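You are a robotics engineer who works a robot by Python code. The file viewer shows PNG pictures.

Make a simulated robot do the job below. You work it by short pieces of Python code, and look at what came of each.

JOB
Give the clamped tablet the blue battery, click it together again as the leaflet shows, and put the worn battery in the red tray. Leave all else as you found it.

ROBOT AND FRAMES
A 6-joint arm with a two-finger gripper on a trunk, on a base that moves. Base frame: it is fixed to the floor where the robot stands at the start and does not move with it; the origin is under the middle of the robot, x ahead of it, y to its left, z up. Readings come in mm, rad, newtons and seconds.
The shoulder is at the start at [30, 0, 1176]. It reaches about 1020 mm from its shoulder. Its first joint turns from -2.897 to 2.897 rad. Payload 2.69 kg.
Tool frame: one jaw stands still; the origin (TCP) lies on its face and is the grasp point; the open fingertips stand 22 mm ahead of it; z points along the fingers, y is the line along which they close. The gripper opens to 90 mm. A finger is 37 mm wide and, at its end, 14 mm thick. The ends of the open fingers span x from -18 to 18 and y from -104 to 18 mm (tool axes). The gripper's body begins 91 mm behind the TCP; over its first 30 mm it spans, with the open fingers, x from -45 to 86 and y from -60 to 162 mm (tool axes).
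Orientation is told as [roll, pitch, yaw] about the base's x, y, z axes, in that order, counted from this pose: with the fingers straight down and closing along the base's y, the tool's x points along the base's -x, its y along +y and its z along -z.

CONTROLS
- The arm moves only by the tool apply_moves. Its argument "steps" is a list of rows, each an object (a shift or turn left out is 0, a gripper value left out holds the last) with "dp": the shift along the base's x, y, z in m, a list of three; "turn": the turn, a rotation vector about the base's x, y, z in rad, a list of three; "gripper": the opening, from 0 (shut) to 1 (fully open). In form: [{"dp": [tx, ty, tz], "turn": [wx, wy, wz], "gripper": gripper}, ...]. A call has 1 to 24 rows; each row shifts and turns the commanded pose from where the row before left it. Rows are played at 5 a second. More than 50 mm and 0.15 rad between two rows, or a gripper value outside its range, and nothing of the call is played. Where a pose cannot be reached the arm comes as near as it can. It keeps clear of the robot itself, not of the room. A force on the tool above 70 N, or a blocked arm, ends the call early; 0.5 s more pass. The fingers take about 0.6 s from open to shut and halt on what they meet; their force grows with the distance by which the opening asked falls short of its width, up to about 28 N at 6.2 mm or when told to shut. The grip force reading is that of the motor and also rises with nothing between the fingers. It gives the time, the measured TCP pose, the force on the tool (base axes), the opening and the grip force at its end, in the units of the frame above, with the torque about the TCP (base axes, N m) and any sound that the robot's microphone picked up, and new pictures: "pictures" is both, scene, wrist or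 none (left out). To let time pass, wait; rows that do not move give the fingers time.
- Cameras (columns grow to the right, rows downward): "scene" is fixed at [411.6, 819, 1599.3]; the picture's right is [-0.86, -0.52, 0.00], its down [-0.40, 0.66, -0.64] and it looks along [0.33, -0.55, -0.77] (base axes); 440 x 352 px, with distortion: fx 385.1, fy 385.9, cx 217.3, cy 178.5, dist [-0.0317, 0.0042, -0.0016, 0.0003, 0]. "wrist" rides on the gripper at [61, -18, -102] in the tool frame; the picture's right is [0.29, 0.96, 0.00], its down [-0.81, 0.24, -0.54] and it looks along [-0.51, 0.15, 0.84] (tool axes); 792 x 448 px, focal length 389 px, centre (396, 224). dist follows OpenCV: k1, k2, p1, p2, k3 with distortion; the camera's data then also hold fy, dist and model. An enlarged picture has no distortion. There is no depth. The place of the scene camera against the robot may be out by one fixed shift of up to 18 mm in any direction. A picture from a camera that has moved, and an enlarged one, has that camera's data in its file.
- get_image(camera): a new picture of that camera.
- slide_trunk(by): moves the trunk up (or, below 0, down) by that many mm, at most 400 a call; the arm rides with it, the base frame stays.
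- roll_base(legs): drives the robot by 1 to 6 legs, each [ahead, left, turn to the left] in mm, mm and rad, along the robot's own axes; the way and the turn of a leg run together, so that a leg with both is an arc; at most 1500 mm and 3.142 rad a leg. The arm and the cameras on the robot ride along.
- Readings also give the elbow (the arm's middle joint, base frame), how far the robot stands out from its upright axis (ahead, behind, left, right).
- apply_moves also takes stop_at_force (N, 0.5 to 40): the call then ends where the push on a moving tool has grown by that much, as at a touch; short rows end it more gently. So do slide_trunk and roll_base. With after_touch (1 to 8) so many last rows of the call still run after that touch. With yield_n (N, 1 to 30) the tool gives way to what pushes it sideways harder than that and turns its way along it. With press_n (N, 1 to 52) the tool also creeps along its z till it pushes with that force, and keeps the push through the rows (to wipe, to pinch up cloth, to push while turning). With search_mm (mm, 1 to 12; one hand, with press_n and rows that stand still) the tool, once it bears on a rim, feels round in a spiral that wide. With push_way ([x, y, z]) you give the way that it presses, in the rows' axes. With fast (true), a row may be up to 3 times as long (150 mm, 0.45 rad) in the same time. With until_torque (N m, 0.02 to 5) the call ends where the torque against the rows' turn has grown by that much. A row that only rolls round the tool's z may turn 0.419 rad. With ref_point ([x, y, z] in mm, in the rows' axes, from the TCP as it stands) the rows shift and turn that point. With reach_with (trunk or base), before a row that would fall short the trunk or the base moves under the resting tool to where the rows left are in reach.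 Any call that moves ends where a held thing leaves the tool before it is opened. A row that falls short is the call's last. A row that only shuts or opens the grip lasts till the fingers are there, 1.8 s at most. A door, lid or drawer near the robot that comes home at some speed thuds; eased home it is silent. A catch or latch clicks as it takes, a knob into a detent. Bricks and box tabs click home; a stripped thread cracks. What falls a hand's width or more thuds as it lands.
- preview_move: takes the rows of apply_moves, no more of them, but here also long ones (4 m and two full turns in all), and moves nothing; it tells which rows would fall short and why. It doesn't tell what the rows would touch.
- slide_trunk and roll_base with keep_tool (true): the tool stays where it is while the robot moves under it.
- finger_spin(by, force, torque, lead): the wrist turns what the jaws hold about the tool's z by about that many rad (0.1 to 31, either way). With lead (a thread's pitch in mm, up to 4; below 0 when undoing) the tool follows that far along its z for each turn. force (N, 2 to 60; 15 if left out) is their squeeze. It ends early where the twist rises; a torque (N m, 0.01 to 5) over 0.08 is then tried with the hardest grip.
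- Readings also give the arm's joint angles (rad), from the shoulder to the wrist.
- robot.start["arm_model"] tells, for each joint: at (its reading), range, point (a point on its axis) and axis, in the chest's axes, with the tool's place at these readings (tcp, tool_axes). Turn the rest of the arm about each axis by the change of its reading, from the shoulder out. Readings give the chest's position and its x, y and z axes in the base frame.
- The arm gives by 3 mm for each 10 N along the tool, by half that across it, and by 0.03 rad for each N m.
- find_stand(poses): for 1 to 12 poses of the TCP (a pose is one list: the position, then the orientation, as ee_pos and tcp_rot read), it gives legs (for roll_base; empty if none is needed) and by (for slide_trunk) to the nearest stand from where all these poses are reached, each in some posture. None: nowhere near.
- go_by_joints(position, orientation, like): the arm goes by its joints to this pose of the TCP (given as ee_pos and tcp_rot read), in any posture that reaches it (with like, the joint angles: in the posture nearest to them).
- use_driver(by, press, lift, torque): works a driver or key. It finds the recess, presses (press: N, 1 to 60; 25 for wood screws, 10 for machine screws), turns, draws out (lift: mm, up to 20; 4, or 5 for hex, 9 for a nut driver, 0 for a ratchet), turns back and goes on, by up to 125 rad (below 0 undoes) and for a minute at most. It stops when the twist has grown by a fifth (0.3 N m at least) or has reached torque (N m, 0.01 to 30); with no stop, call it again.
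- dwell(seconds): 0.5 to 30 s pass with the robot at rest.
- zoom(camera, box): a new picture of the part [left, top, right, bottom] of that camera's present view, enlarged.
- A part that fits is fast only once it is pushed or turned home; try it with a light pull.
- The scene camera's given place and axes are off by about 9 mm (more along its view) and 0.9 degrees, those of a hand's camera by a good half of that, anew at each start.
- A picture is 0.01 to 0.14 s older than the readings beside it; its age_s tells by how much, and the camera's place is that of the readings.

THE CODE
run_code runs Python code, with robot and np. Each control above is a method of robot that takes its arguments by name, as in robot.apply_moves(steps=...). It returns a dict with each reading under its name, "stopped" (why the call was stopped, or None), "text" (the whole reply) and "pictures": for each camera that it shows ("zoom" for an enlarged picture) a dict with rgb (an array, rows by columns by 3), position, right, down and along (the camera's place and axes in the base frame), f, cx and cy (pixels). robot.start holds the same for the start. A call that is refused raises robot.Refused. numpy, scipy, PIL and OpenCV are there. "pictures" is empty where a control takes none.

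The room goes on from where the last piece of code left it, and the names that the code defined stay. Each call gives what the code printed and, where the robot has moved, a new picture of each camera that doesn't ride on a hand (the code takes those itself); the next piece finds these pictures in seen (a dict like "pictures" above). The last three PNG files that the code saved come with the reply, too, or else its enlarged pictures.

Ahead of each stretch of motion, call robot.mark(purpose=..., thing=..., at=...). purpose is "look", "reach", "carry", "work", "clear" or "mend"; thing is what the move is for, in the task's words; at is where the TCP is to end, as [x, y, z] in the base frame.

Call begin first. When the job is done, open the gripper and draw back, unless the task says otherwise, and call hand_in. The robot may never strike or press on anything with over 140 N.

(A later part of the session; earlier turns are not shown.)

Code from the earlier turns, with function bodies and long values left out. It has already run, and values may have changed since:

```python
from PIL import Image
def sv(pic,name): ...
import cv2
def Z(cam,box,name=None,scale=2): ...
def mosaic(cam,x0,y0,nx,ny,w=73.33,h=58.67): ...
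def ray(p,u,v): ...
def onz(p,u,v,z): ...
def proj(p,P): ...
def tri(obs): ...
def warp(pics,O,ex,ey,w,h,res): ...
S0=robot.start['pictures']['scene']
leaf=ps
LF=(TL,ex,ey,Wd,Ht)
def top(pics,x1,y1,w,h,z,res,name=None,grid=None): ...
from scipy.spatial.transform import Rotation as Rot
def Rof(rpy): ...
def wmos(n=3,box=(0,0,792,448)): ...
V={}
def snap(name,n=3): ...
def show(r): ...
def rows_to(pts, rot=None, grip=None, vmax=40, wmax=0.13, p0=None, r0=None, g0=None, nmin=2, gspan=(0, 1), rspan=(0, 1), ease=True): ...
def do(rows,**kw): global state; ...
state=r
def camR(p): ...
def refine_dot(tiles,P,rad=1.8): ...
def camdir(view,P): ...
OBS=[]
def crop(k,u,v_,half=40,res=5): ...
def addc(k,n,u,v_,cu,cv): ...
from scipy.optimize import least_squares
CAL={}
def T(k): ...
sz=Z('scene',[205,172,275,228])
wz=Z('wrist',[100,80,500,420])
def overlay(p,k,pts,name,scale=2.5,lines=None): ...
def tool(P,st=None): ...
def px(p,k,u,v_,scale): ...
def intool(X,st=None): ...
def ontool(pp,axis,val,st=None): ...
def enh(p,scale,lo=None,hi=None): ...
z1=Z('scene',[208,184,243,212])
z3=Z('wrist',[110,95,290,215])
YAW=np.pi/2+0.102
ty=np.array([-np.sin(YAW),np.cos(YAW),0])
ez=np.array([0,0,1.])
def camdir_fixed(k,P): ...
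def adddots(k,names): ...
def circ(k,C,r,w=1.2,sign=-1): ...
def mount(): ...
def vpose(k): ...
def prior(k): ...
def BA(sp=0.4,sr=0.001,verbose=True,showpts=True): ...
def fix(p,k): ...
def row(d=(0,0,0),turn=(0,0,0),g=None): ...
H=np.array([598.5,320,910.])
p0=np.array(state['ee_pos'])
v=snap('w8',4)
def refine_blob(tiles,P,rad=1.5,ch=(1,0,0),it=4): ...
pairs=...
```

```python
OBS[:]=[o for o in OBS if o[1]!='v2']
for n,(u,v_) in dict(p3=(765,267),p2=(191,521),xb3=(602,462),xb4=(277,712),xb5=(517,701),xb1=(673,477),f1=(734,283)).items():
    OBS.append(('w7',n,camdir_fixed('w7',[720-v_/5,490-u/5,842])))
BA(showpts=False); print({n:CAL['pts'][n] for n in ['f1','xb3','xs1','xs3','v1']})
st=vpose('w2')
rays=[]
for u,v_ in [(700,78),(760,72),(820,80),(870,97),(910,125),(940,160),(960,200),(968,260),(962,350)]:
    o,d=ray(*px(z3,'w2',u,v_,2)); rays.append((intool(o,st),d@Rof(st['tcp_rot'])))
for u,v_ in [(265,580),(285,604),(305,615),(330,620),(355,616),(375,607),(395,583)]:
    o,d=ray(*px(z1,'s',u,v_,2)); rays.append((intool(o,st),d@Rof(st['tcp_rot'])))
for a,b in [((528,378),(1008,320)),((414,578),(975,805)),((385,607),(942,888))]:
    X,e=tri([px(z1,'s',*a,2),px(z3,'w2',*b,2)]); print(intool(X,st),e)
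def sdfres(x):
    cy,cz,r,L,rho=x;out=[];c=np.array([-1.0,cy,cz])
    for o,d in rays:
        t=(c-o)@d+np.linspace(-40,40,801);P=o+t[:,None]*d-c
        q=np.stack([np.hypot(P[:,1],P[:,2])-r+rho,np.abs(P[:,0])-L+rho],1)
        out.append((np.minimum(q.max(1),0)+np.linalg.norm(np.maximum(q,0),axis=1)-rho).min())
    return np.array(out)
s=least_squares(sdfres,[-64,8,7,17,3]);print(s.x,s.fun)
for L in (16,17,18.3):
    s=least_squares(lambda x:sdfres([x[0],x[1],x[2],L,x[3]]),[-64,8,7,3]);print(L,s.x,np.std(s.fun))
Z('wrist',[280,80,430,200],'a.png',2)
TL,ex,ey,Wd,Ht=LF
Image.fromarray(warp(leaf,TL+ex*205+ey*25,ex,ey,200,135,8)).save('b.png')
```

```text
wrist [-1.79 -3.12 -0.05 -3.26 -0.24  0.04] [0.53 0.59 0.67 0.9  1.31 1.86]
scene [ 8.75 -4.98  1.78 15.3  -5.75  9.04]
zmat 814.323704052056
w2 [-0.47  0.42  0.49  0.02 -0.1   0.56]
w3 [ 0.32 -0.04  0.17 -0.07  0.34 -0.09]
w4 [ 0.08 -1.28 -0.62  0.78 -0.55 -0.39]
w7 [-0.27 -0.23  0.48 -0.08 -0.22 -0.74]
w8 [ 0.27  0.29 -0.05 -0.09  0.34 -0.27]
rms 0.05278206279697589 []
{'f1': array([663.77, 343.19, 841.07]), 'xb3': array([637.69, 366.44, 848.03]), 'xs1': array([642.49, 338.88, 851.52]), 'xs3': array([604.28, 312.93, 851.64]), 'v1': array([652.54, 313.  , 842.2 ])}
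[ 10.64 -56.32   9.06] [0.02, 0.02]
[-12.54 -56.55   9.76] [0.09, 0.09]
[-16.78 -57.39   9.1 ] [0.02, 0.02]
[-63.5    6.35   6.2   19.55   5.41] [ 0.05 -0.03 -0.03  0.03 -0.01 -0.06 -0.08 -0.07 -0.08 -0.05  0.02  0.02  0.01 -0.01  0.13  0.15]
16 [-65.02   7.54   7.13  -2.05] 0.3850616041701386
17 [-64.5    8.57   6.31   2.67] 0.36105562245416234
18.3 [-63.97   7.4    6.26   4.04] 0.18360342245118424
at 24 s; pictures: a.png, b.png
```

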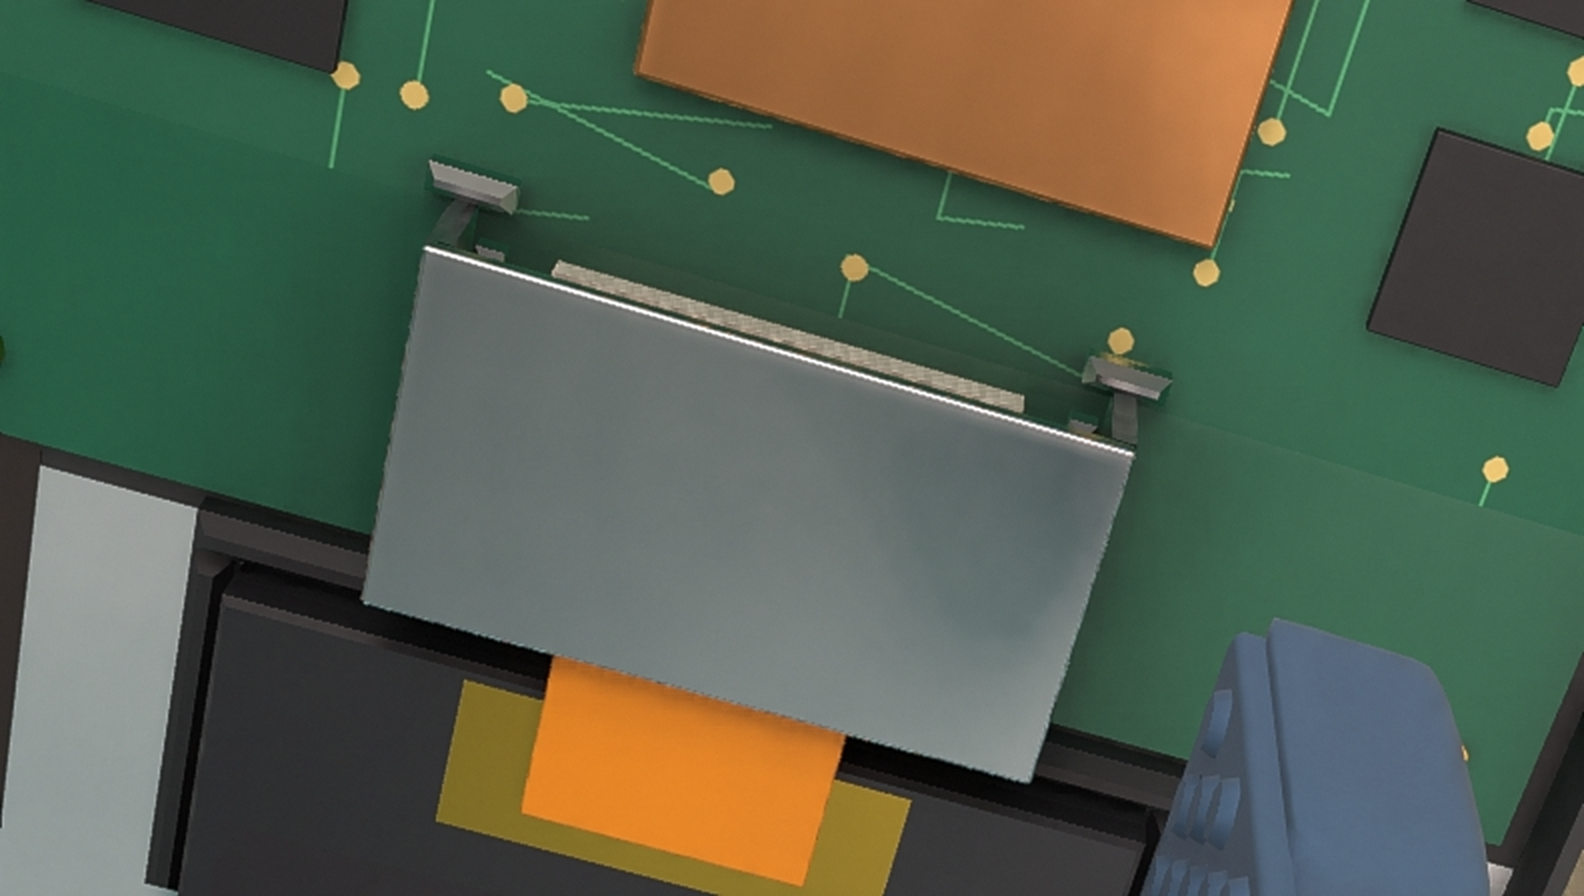

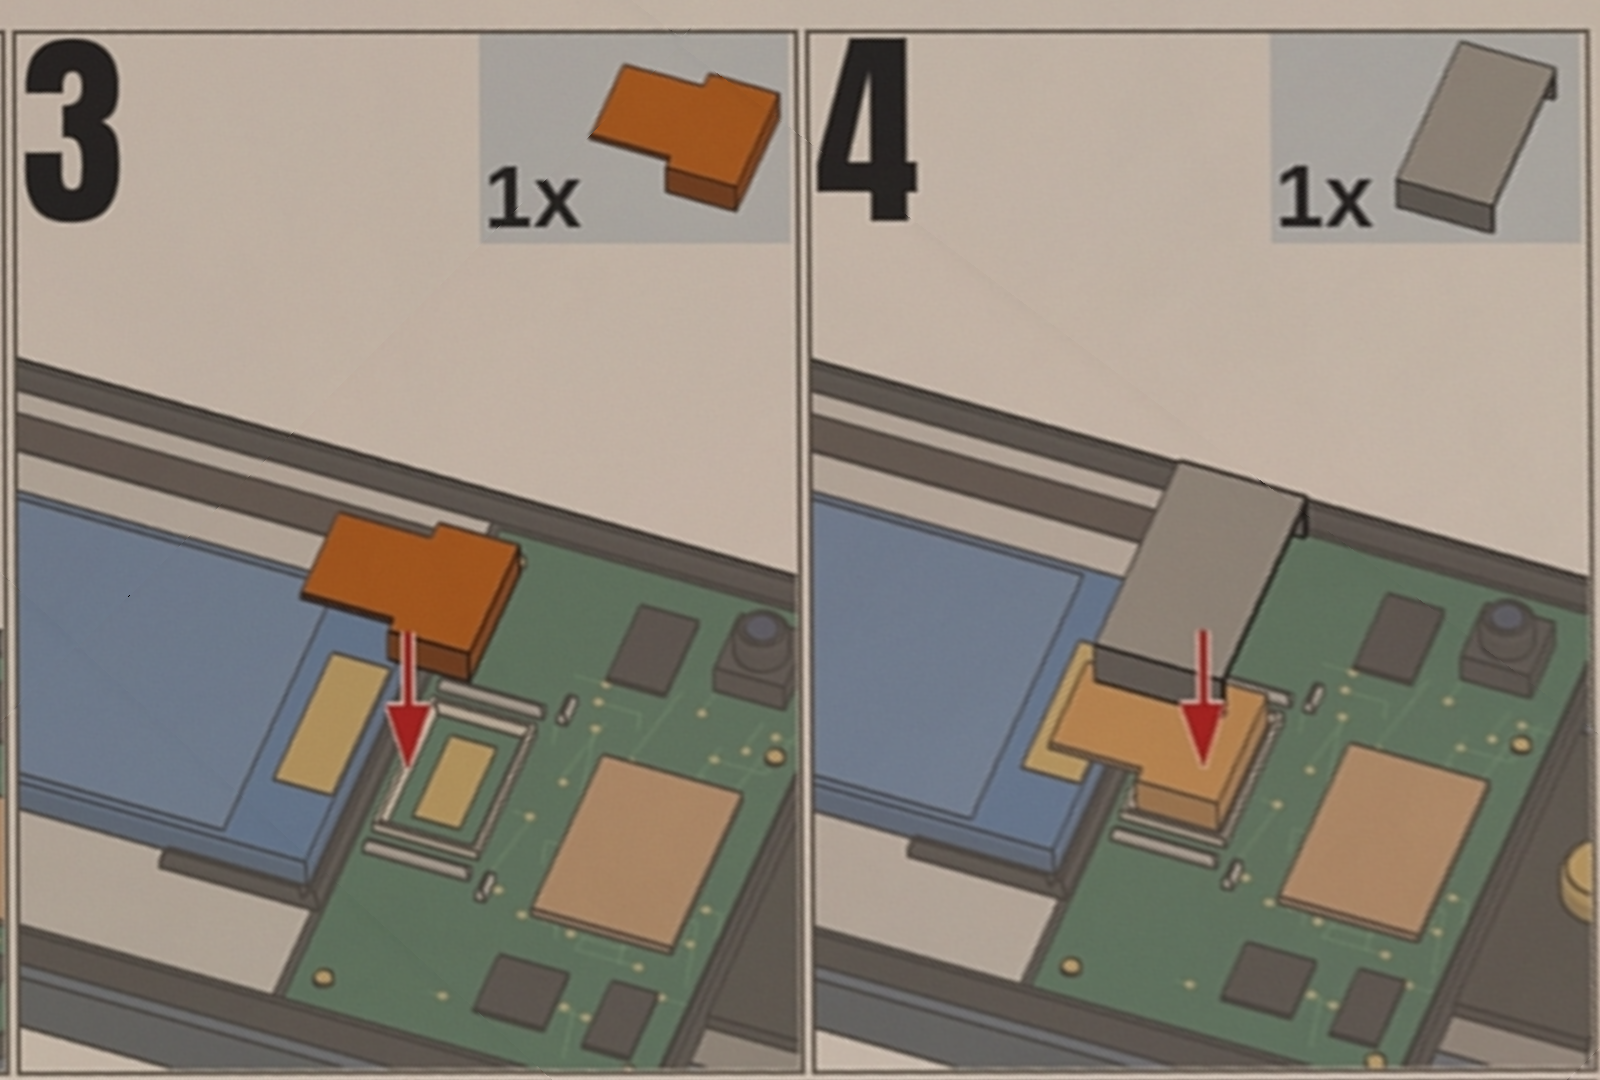

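```python
P_=CAL['pts']
def ang(a,b): d=P_[b]-P_[a]; return np.arctan2(d[1],d[0])
print(ang('gR','gL')-np.pi/2,ang('p2','p1'),ang('xs3','xs2'),ang('xs4','xs1'),ang('c2','c1'),ang('xb2','xb1'),ang('k2','k1')-np.pi/2)
TH=0.103; YAW=np.pi/2+TH
ty=np.array([-np.sin(YAW),np.cos(YAW),0]); tx=np.array([-np.cos(YAW),-np.sin(YAW),0]); ea=tx; eb=-ty
O=(P_['gL']+P_['gR'])/2; O[2]=0
def Wp(a,b,z): return O+a*ea+b*eb+z*ez
def Lp(P): d=np.array(P)-O; return np.stack([d@ea,d@eb,d@ez],-1)
print({n:list(map(float,np.round(Lp(P),2))) for n,P in P_.items() if n[0]!='d'})
def lview(k,a0,a1,b0,b1,z,res,name=None,grid=5,tiles=None):
    im=warp(T(k) if tiles is None else [fix(p,k) for p in tiles],Wp(a0,b1,z),ea,-eb,a1-a0,b1-b0,res).copy()
    if grid:
        ov=im.copy()
        for a in np.arange(np.ceil(a0/grid)*grid,a1,grid):
            u=int(round((a-a0)*res)); cv2.line(ov,(u,0),(u,im.shape[0]),(255,255,0),1)
        for b in np.arange(np.ceil(b0/grid)*grid,b1,grid):
            v=int(round((b1-b)*res)); cv2.line(ov,(0,v),(im.shape[1],v),(255,255,0),1)
        im=cv2.addWeighted(im,0.78,ov,0.22,0)
        for a in np.arange(np.ceil(a0/grid)*grid,a1,grid): cv2.putText(im,str(int(a)),(int((a-a0)*res)+2,12),0,0.4,(255,0,255),1)
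        for b in np.arange(np.ceil(b0/grid)*grid,b1,grid): cv2.putText(im,str(int(b)),(2,int((b1-b)*res)-2),0,0.4,(255,0,255),1)
    if name: Image.fromarray(im).save(name)
    return im
def gam(im,g=0.6): return ((im/255.)**g*255).astype('uint8')
def save(ims,name,cols=None):
    cols=cols or len(ims); Image.fromarray(np.vstack([np.hstack(ims[i:i+cols]) for i in range(0,len(ims),cols)])).save(name)
save([gam(lview(k,10,70,-40,40,844,13)) for k in ['s2','w8']],'a.png')
```

```text
0.10367811915893421 0.10251459287449738 0.09889425030129641 0.10244433691169706 0.09734949104047365 0.1027753863078462 0.10131451647487788
{'c1': [-118.77, 29.93, 838.7], 'c2': [-119.11, -30.09, 838.51], 'f1': [27.82, 41.84, 841.07], 'gL': [-110.47, -0.07, 845.55], 'gR': [110.47, 0.07, 845.42], 'k1': [62.31, 11.69, 843.97], 'k2': [85.91, 11.65, 844.08], 'knob': [0.08, 0.02, 871.79], 'p1': [-82.46, 44.06, 842.8], 'p2': [-82.48, 7.98, 842.77], 'p3': [34.73, 46.14, 842.85], 'p4': [87.91, 22.07, 842.96], 'p5': [87.97, -48.2, 842.9], 'v1': [56.7, 27.57, 842.2], 'v3': [73.32, 27.18, 842.23], 'v4': [78.45, 18.73, 842.24], 'v5': [82.69, 22.16, 842.24], 'v8': [53.79, -42.66, 842.24], 'v9': [77.08, -38.86, 842.21], 'xb1': [14.7, 14.0, 847.87], 'xb2': [14.69, -14.14, 847.85], 'xb3': [2.01, 18.29, 848.03], 'xb4': [-63.44, -22.05, 847.9], 'xb5': [-18.43, -24.5, 847.96], 'xp1': [17.93, 8.85, 849.67], 'xp2': [17.85, -9.07, 849.68], 'xs1': [29.91, 20.23, 851.52], 'xs2': [51.97, 20.15, 851.8], 'xs3': [51.8, -20.45, 851.64], 'xs4': [29.89, -20.42, 851.35]}
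at 24 s; pictures: a.png
```

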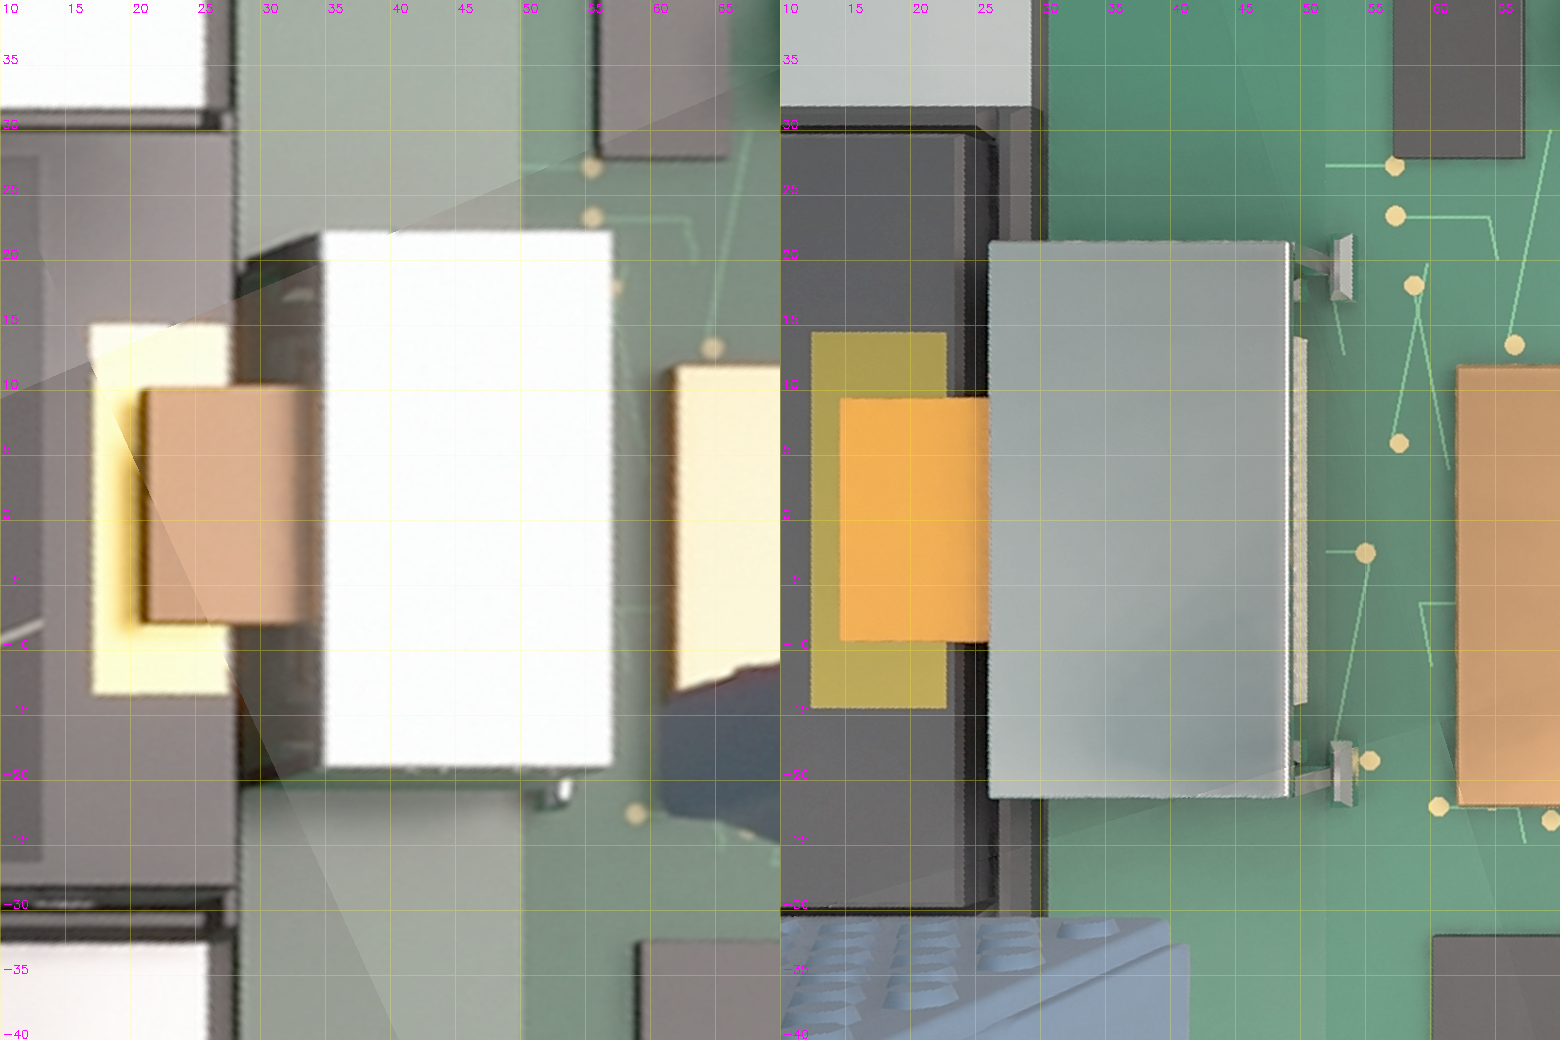

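```python
X,e=tri([px(sz,'s',824,910,3),px(wz,'w2',1025,420,2)]); print(intool(X,vpose('w2')),e, ontool(px(wz,'w2',1096,225,2),2,19,vpose('w2')))
# more board landmarks from w8
LM={n:P_[n].copy() for n in ['p1','p2','p3','p4','p5','v1','v3','v4','v5','v8','v9']}
c8=fix(V['w8']['full'],'w8')['position']
for n,(u,v_) in dict(v10=(890,252),v11=(900,278),v12=(900,339),v13=(892,382),v14=(930,476),v15=(1037,484)).items():
    P=np.array([700-v_/5-0.5,490-u/5,845]); P=c8+(P-c8)*(842.22-c8[2])/(845-c8[2])
    LM[n]=refine_blob(T('w8'),P+[-0.8,0,0],1.9); print(n,Lp(LM[n]))
def go_vis(k,target,rot,**kw):
    vp=vpose(k); return rows_to(target,rot=rot,p0=vp['ee_pos'],r0=vp['tcp_rot'],**kw)
print(Lp(vpose('w8')['ee_pos']),vpose('w8')['tcp_rot']*1000)
PHI=0.10
robot.mark(purpose='reach',thing='metal shield',at=list(Wp(46.5,-19,864)))
r=do(go_vis('w8',[Wp(46.5,-20.5,885),Wp(46.5,-20.5,869)],[PHI,0,YAW],grip=46,vmax=12))
v=snap('w9',4); sv(v['full'],'a.png')
lview('w9',-20,80,-50,50,842.2,10,'b.png');Z('scene',[225,185,275,225],'c.png',2.5);
```

```text
[-16.98   0.76  18.9 ] [0.62, 0.62] [14.03  0.44 19.  ]
v10 [ 56.78  23.71 842.22]
v11 [ 58.23  18.29 842.22]
v12 [ 57.06   6.02 842.22]
v13 [ 54.45  -2.53 842.22]
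v14 [ 60.65 -22.02 842.22]
v15 [ 81.54 -26.13 842.22]
[ 44.99 -22.7  910.05] [  -3.9    -0.02 1675.12]
{'stopped': None, 'time_s': 25.0, 'ee_pos': [603.8, 318.5, 869.8], 'tcp_rot': [0.106, -0.001, 1.674], 'wrist_force': [0.1, -0.1, 0.0], 'moment': [-0.03, 0.02, 0.03], 'width': 46.4, 'grasp_force': 0.0}
  > joints allow a turn about the tool's z of: [4.363, -1.571]
at 25 s; pictures: scene, a.png, b.png, c.png
```

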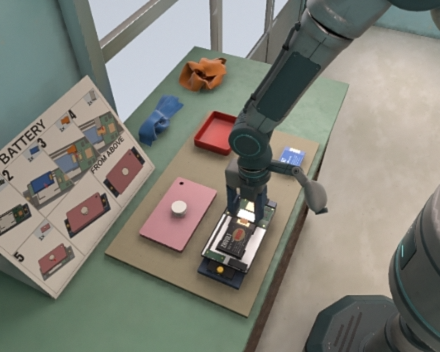

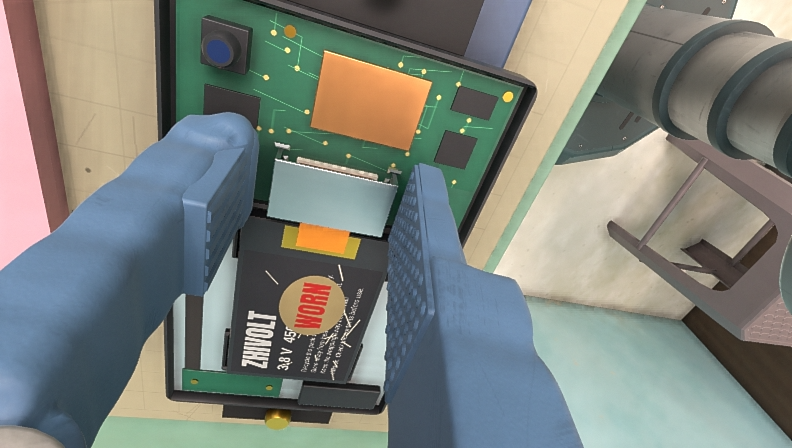

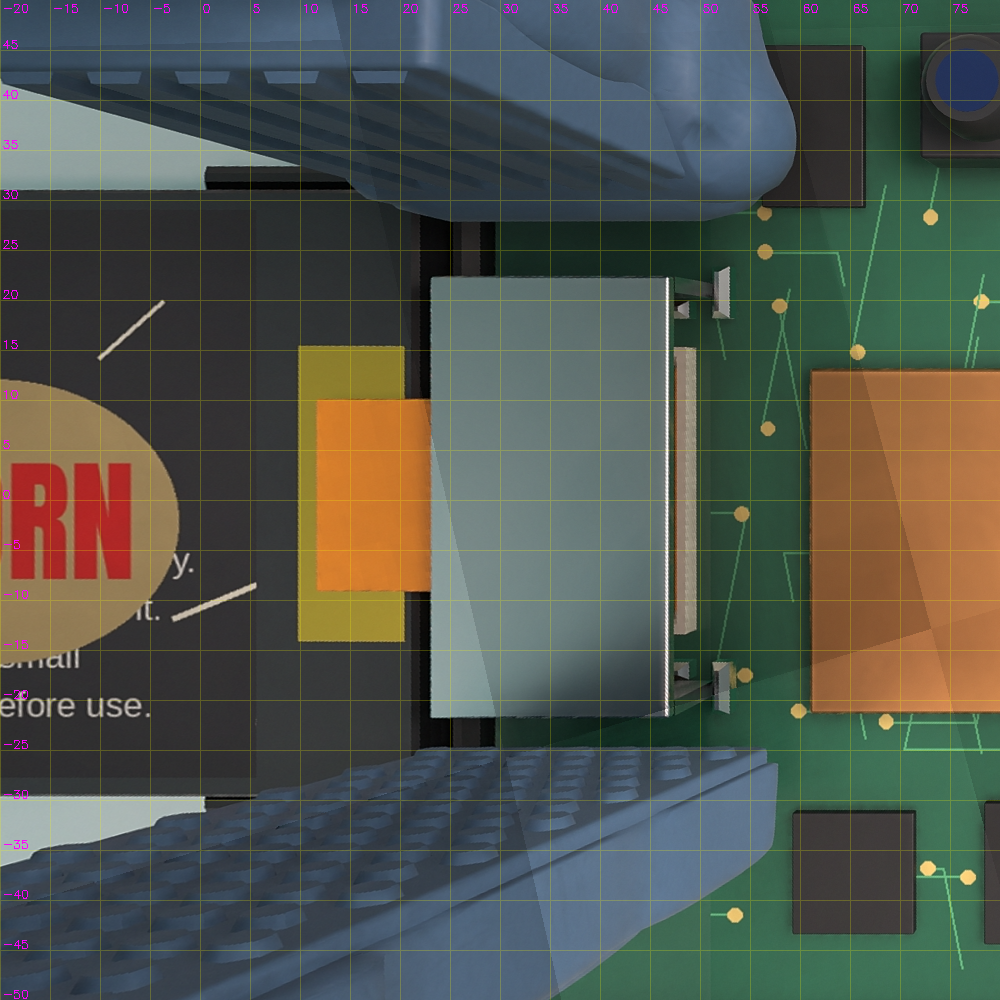

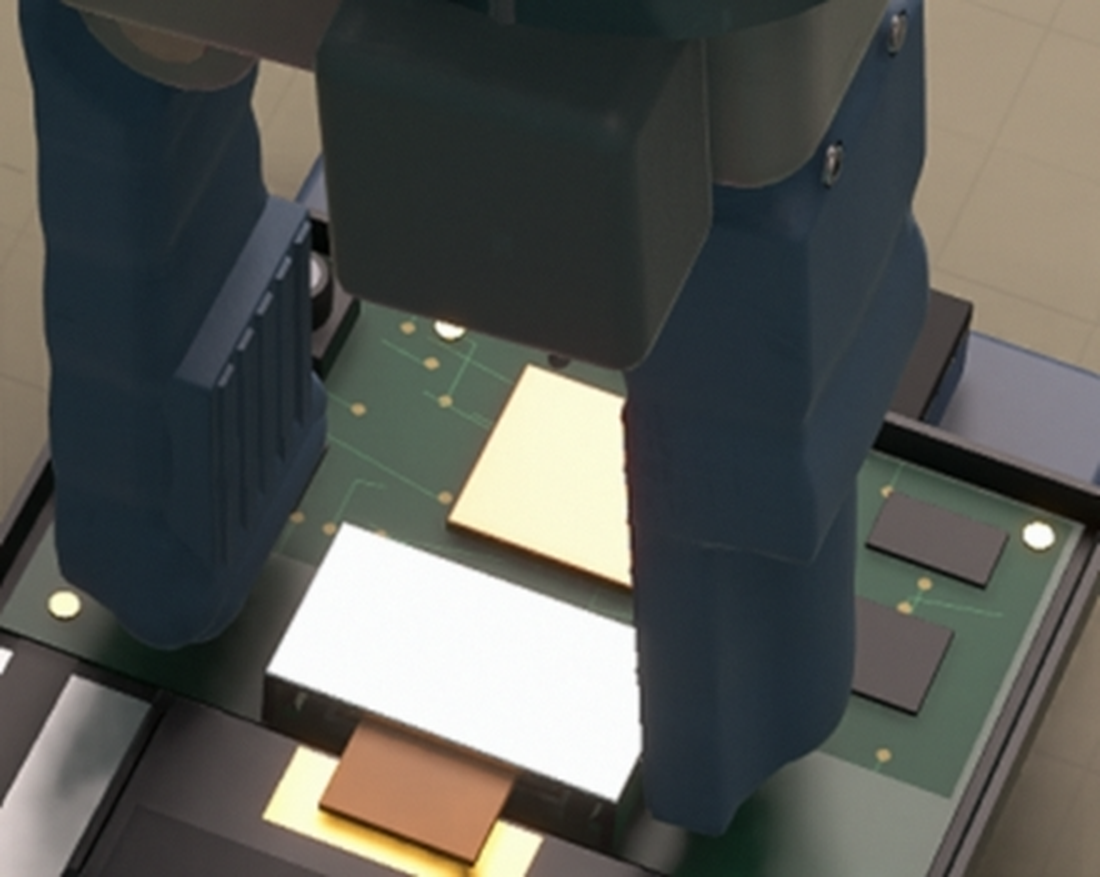

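```python
_MA,_MB=mount(); MOUNT=(_MA.copy(),_MB.copy())
def mount(): return MOUNT
def disc_score(tiles,P,r,dark=False,h=6,res=8):
    im=top(tiles,P[0]+h,P[1]+h,2*h+0.13,2*h+0.13,P[2],res).astype(np.float32)
    if (im.sum(2)==0).mean()>0.02: return None
    f=-im.mean(2) if dark else im[...,0]
    n=int((r+0.7)*res); yy,xx=np.mgrid[-n:n+1,-n:n+1]; t=np.clip(r*res-np.hypot(xx,yy)+0.5,0,1).astype(np.float32)
    s=cv2.matchTemplate(f,t,cv2.TM_CCOEFF_NORMED); c=cv2.matchTemplate(f,t,cv2.TM_CCOEFF)/((t-t.mean())**2).sum()
    s=s*np.clip(c/(12 if dark else 30),0,1); m=s.shape[0]//2; w=3*res
    return s[m-w:m+w+1,m-w:m+w+1]
def pnp(k,names=None,verbose=True):
    CAL['per'][k]=prior(k); tl=T(k); sc={}
    for n,P in LM.items():
        if names and n not in names: continue
        s=disc_score(tl,P,{'p':1.7,'v':0.78,'d':0.85}[n[0]],n[0]=='d')
        if s is not None and s.max()>0.6: sc[n]=s
    tot=sum(cv2.GaussianBlur(np.clip(s,0,1)**2,(0,0),3) for s in sc.values()); j,i=np.unravel_index(tot.argmax(),tot.shape)
    yy,xx=np.mgrid[:49,:49]; near=np.hypot(yy-j,xx-i)<12
    use=[];D=[]
    for n,s in sc.items():
        jj,ii=np.unravel_index((s*near).argmax(),s.shape)
        if s[jj,ii]<0.72: continue
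        P=LM[n]-np.array([jj-24,ii-24,0])/8
        P=refine_dot(tl,P,1.5) if n[0]=='d' else refine_blob(tl,P,2.4 if n[0]=='p' else 1.2)
        use.append(n);D.append(camdir_fixed(k,P))
    X=np.array([LM[n] for n in use]);D=np.array(D);pm=prior(k);p=V[k]['full'];R=camR(p)
    sg=np.array([{'p':0.25,'v':0.06,'d':0.12}[n[0]] for n in use])[:,None]
    def res(x,raw=False):
        e=CAL['w']+x; q=(X-(p['position']+R@e[:3]))@(R@Rot.from_rotvec(e[3:]/1000).as_matrix()); er=(q[:,:2]/q[:,2:]-D[:,:2])*q[:,2:]
        return er if raw else np.r_[(er/sg).ravel(),(x-pm)/[.5,.5,.5,.9,.9,.9]]
    s=least_squares(res,pm); s=least_squares(res,s.x,loss='cauchy',f_scale=2); CAL['per'][k]=s.x; vp=vpose(k)
    if verbose: print(k,len(use),use,'rms',np.sqrt((res(s.x,True)**2).mean()).round(3),'dev',s.x-pm,'\n  TCP local',Lp(vp['ee_pos']),'rot',(vp['tcp_rot']-[0,0,YAW])*1000,'read',Lp(V[k]['pos']))
    return vp
vp=pnp('w9')
def nose(w,p):
    a=-(w-54.3)/90.; pv=np.array([-46.5,-82]); q=np.array(p)-pv
    return pv+[q[0]*np.cos(a)+q[1]*np.sin(a),-q[0]*np.sin(a)+q[1]*np.cos(a)]
def fingers(vp,w):
    n=nose(w,(-63.7,7));rd=nose(w,(-56.4,9.4))
    print('  fixed tip',Lp(tool([[-17,0.6,19],[14.5,0.6,19]],vp)).tolist().__repr__()[:0],Lp(tool([-17,0.6,19],vp)),Lp(tool([14.5,0.6,19],vp)),'nose c',Lp(tool([-1,n[0],n[1]],vp)),'ridge',Lp(tool([-1,rd[0],rd[1]],vp)))
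fingers(vp,46.4);fingers(vp,39)
```

```text
w9 16 ['p1', 'p2', 'p4', 'p5', 'v1', 'v3', 'v4', 'v5', 'v8', 'v9', 'v10', 'v11', 'v12', 'v13', 'v14', 'v15'] rms 0.094 dev [ 1.13  0.02  0.07  0.29  0.5  -0.03] 
  TCP local [ 46.6  -21.41 870.18] rot [105.46  -0.67   0.75] read [ 46.21 -20.35 869.8 ]
  fixed tip  [ 29.59 -24.02 851.36] [ 61.09 -23.99 851.33] nose c [ 45.55  33.25 856.18] ridge [ 45.56  25.63 855.23]
  fixed tip  [ 29.59 -24.02 851.36] [ 61.09 -23.99 851.33] nose c [ 45.56  25.81 856.5 ] ridge [ 45.57  18.13 856.18]
at 25 s; pictures: none, as the robot has not moved
```

```python
r=do([row(eb*0.7-ez*1.8),row(eb*0.7-ez*1.8),row(eb*0.6-ez*1.5),row(eb*0.6-ez*1.2)],stop_at_force=3)
v=snap('w10',3); vp=pnp('w10'); fingers(vp,46.4);fingers(vp,39)
lview('w10',10,70,-40,40,851.6,10,'b.png');
```

```text
{'stopped': None, 'time_s': 26.0, 'ee_pos': [604.2, 319.3, 862.6], 'tcp_rot': [0.104, -0.001, 1.674], 'wrist_force': [-0.6, -0.6, 2.6], 'moment': [-0.03, 0.01, 0.0], 'width': 46.4, 'grasp_force': 0.1}
  > joints allow a turn about the tool's z of: [4.363, -1.571]
w10 16 ['p1', 'p2', 'p4', 'p5', 'v1', 'v3', 'v4', 'v5', 'v8', 'v9', 'v10', 'v11', 'v12', 'v13', 'v14', 'v15'] rms 0.096 dev [ 0.13  0.61 -0.54  0.35  0.43 -0.37] 
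  TCP local [ 45.76 -20.27 864.19] rot [103.77  -1.59   0.75] read [ 45.46 -19.87 862.6 ]
  fixed tip  [ 28.73 -22.85 845.38] [ 60.23 -22.83 845.33] nose c [ 44.7   34.41 850.29] ridge [ 44.7   26.79 849.32]
  fixed tip  [ 28.73 -22.85 845.38] [ 60.23 -22.83 845.33] nose c [ 44.71  26.97 850.6 ] ridge [ 44.71  19.29 850.26]
at 26 s; pictures: scene, b.png
```

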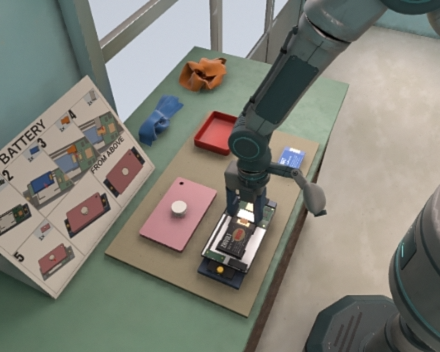

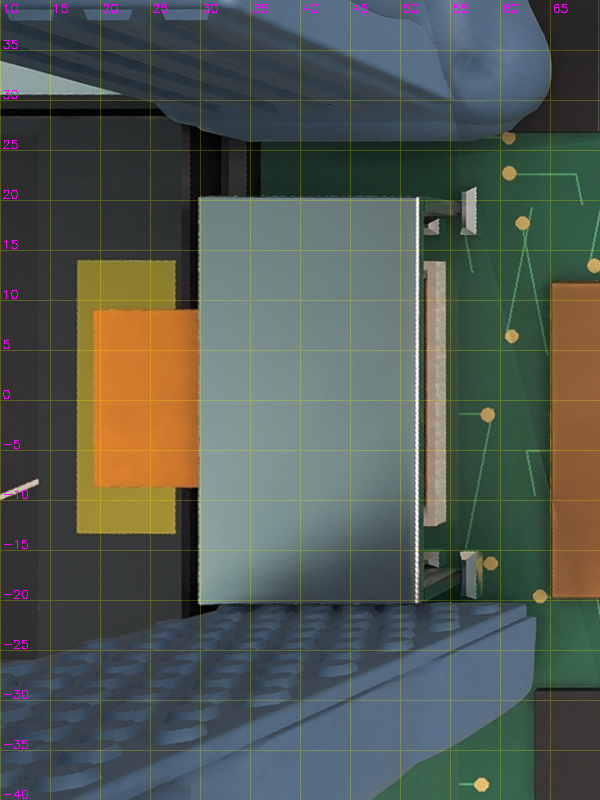

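```python
r=do([row(eb*0.8+ez*0.6,g=42.5),row(g=38),row(g=30),row(),row()])
v=snap('w11',3); vp=pnp('w11'); fingers(vp,state['width'])
lview('w11',10,70,-40,40,851.6,10,'b.png');Z('scene',[225,190,275,230],'c.png',2.5);
```

```text
{'stopped': None, 'time_s': 27.4, 'ee_pos': [604.9, 319.4, 863.9], 'tcp_rot': [0.099, -0.003, 1.673], 'wrist_force': [-1.3, -1.5, 2.9], 'moment': [-0.07, 0.04, 0.01], 'width': 39.5, 'grasp_force': 26.8}
  > mean force: [-1.9, -1.1, 3.72]
  > joints allow a turn about the tool's z of: [4.363, -1.571]
  > heard: pop
w11 14 ['p1', 'p2', 'p4', 'p5', 'v3', 'v4', 'v5', 'v8', 'v9', 'v11', 'v12', 'v13', 'v14', 'v15'] rms 0.11 dev [-0.14  0.09  0.25  0.66  0.7  -0.3 ] 
  TCP local [ 45.55 -19.4  864.01] rot [99.9  -1.41 -0.47] read [ 45.43 -19.16 863.9 ]
  fixed tip  [ 28.52 -21.88 845.19] [ 60.02 -21.9  845.15] nose c [ 44.55  28.39 850.56] ridge [ 44.55  20.72 850.16]
at 27 s; pictures: scene, b.png, c.png
```

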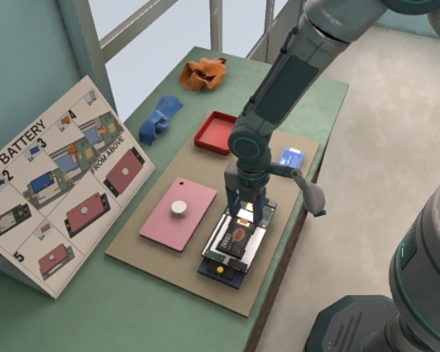

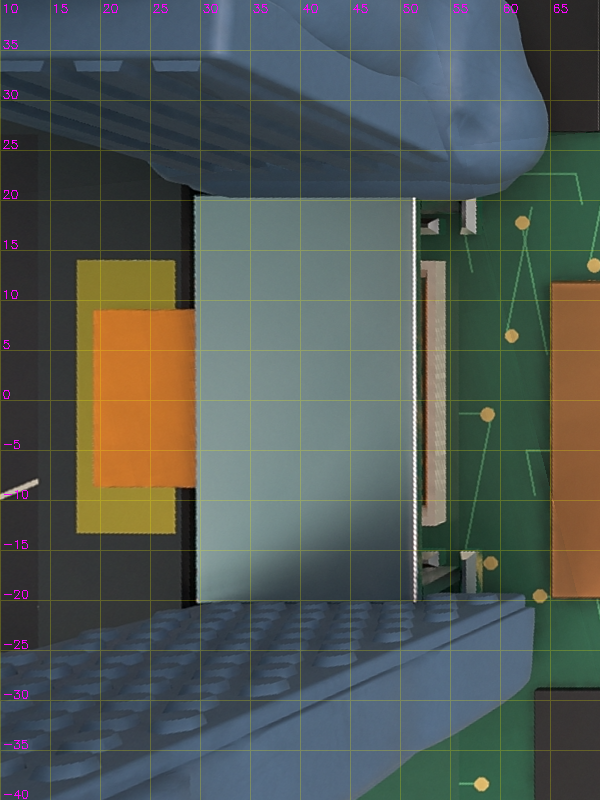

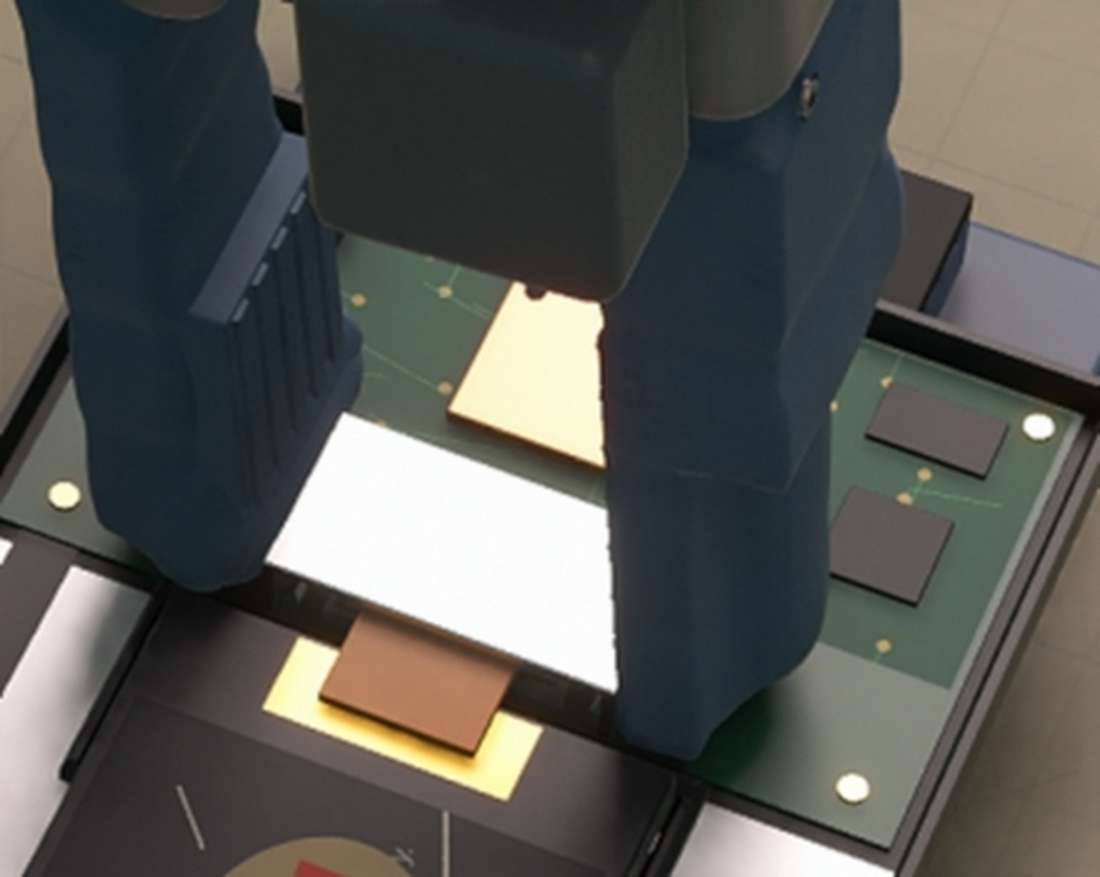

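```python
SH_GRIP=vp
robot.mark(purpose='work',thing='metal shield',at=list(vp['ee_pos']+ez*18))
r=do([row(ez*d) for d in (1.5,2,2.5,3,4,5)],stop_at_force=25)
v=snap('w12',3); vp=pnp('w12'); fingers(vp,state['width'])
lview('w12',10,70,-40,40,851.6+vp['ee_pos'][2]-SH_GRIP['ee_pos'][2],10,'b.png');Z('scene',[225,185,275,225],'c.png',2.5);
```

```text
{'stopped': None, 'time_s': 29.0, 'ee_pos': [604.9, 318.3, 880.9], 'tcp_rot': [0.097, -0.005, 1.673], 'wrist_force': [0.0, -0.5, 0.4], 'moment': [0.03, -0.01, 0.03], 'width': 39.5, 'grasp_force': 26.1}
  > joints allow a turn about the tool's z of: [4.363, -1.571]
w12 16 ['p1', 'p2', 'p4', 'p5', 'v1', 'v3', 'v4', 'v5', 'v8', 'v9', 'v10', 'v11', 'v12', 'v13', 'v14', 'v15'] rms 0.114 dev [-0.05  0.16  0.26  0.71  0.85 -0.41] 
  TCP local [ 45.47 -19.5  881.63] rot [97.57 -3.37 -0.15] read [ 46.52 -19.28 880.9 ]
  fixed tip  [ 28.4  -21.94 862.83] [ 59.9  -21.95 862.73] nose c [ 44.43  28.33 868.29] ridge [ 44.43  20.66 867.86]
at 29 s; pictures: scene, b.png, c.png
```

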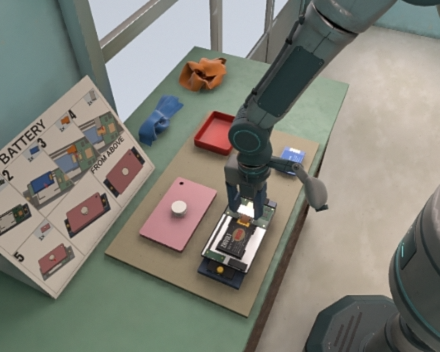

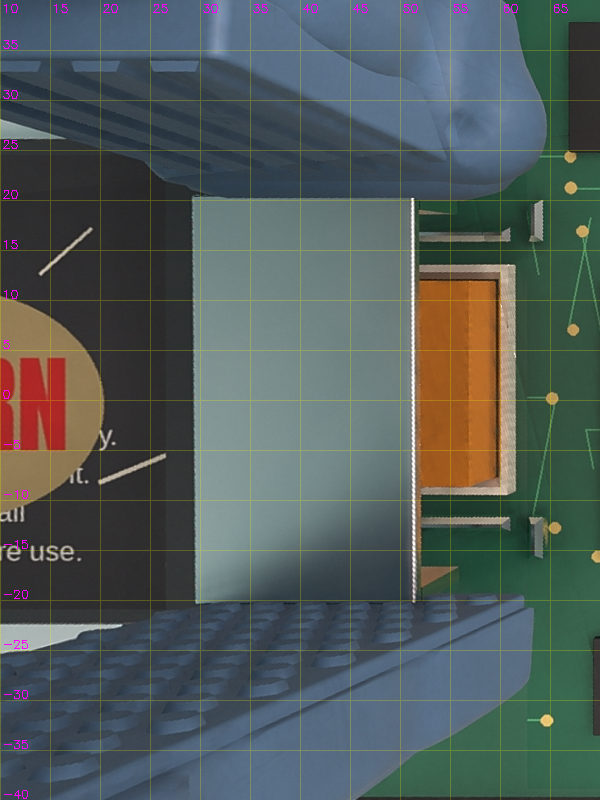

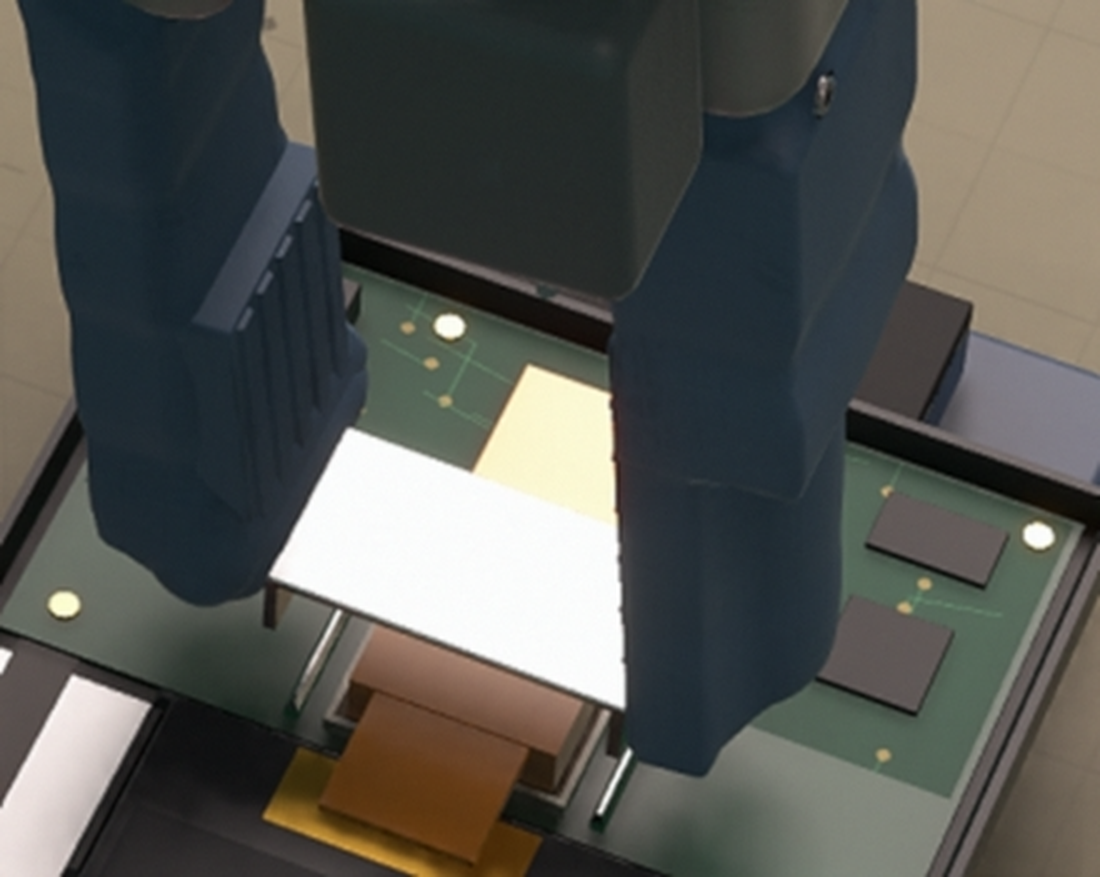

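```python
V['s3']=dict(full=S0,tiles=[Z('scene',[225,195,265,227])])
robot.mark(purpose='carry',thing='metal shield',at=list(Wp(178,50,836)))
r=do(go_vis('w12',[Wp(80,-5,892),Wp(178,50,885),Wp(178,50,841)],[PHI,0,YAW],vmax=28))
r=do([row(-ez*1.2)]*7,stop_at_force=2)
v=snap('w13',3); sv(v['full'],'a.png')
V['s4']=dict(full=S0,tiles=mosaic('scene',190,185,2,3,w=48,h=38))
Z('scene',[215,150,275,200],'c.png',2.5); save([gam(lview('s4',10,70,-40,40,844,13)),gam(lview('w12',10,70,-40,40,844,13))],'b.png')
```

```text
{'stopped': None, 'time_s': 31.4, 'ee_pos': [689.2, 194.5, 842.5], 'tcp_rot': [0.103, 0.002, 1.674], 'wrist_force': [-0.5, -0.4, -0.5], 'moment': [-0.02, -0.02, -0.01], 'width': 39.5, 'grasp_force': 26.7}
  > joints allow a turn about the tool's z of: [4.538, -1.222]
{'stopped': "stopped in row 5: the force on the tool changed by as much as was asked; the commanded pose now lies on the row's line, as far along as the tool got", 'time_s': 32.9, 'ee_pos': [687.5, 193.4, 836.1], 'tcp_rot': [0.103, 0.0, 1.674], 'wrist_force': [-0.2, 0.5, 1.5], 'moment': [0.04, 0.02, -0.03], 'width': 39.5, 'grasp_force': 26.1}
  > joints allow a turn about the tool's z of: [4.538, -1.222]
  > stopped in row 5: the force on the tool changed by as much as was asked; the commanded pose now lies on the row's line, as far along as the tool got
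at 33 s; pictures: scene, a.png, c.png, b.png
```

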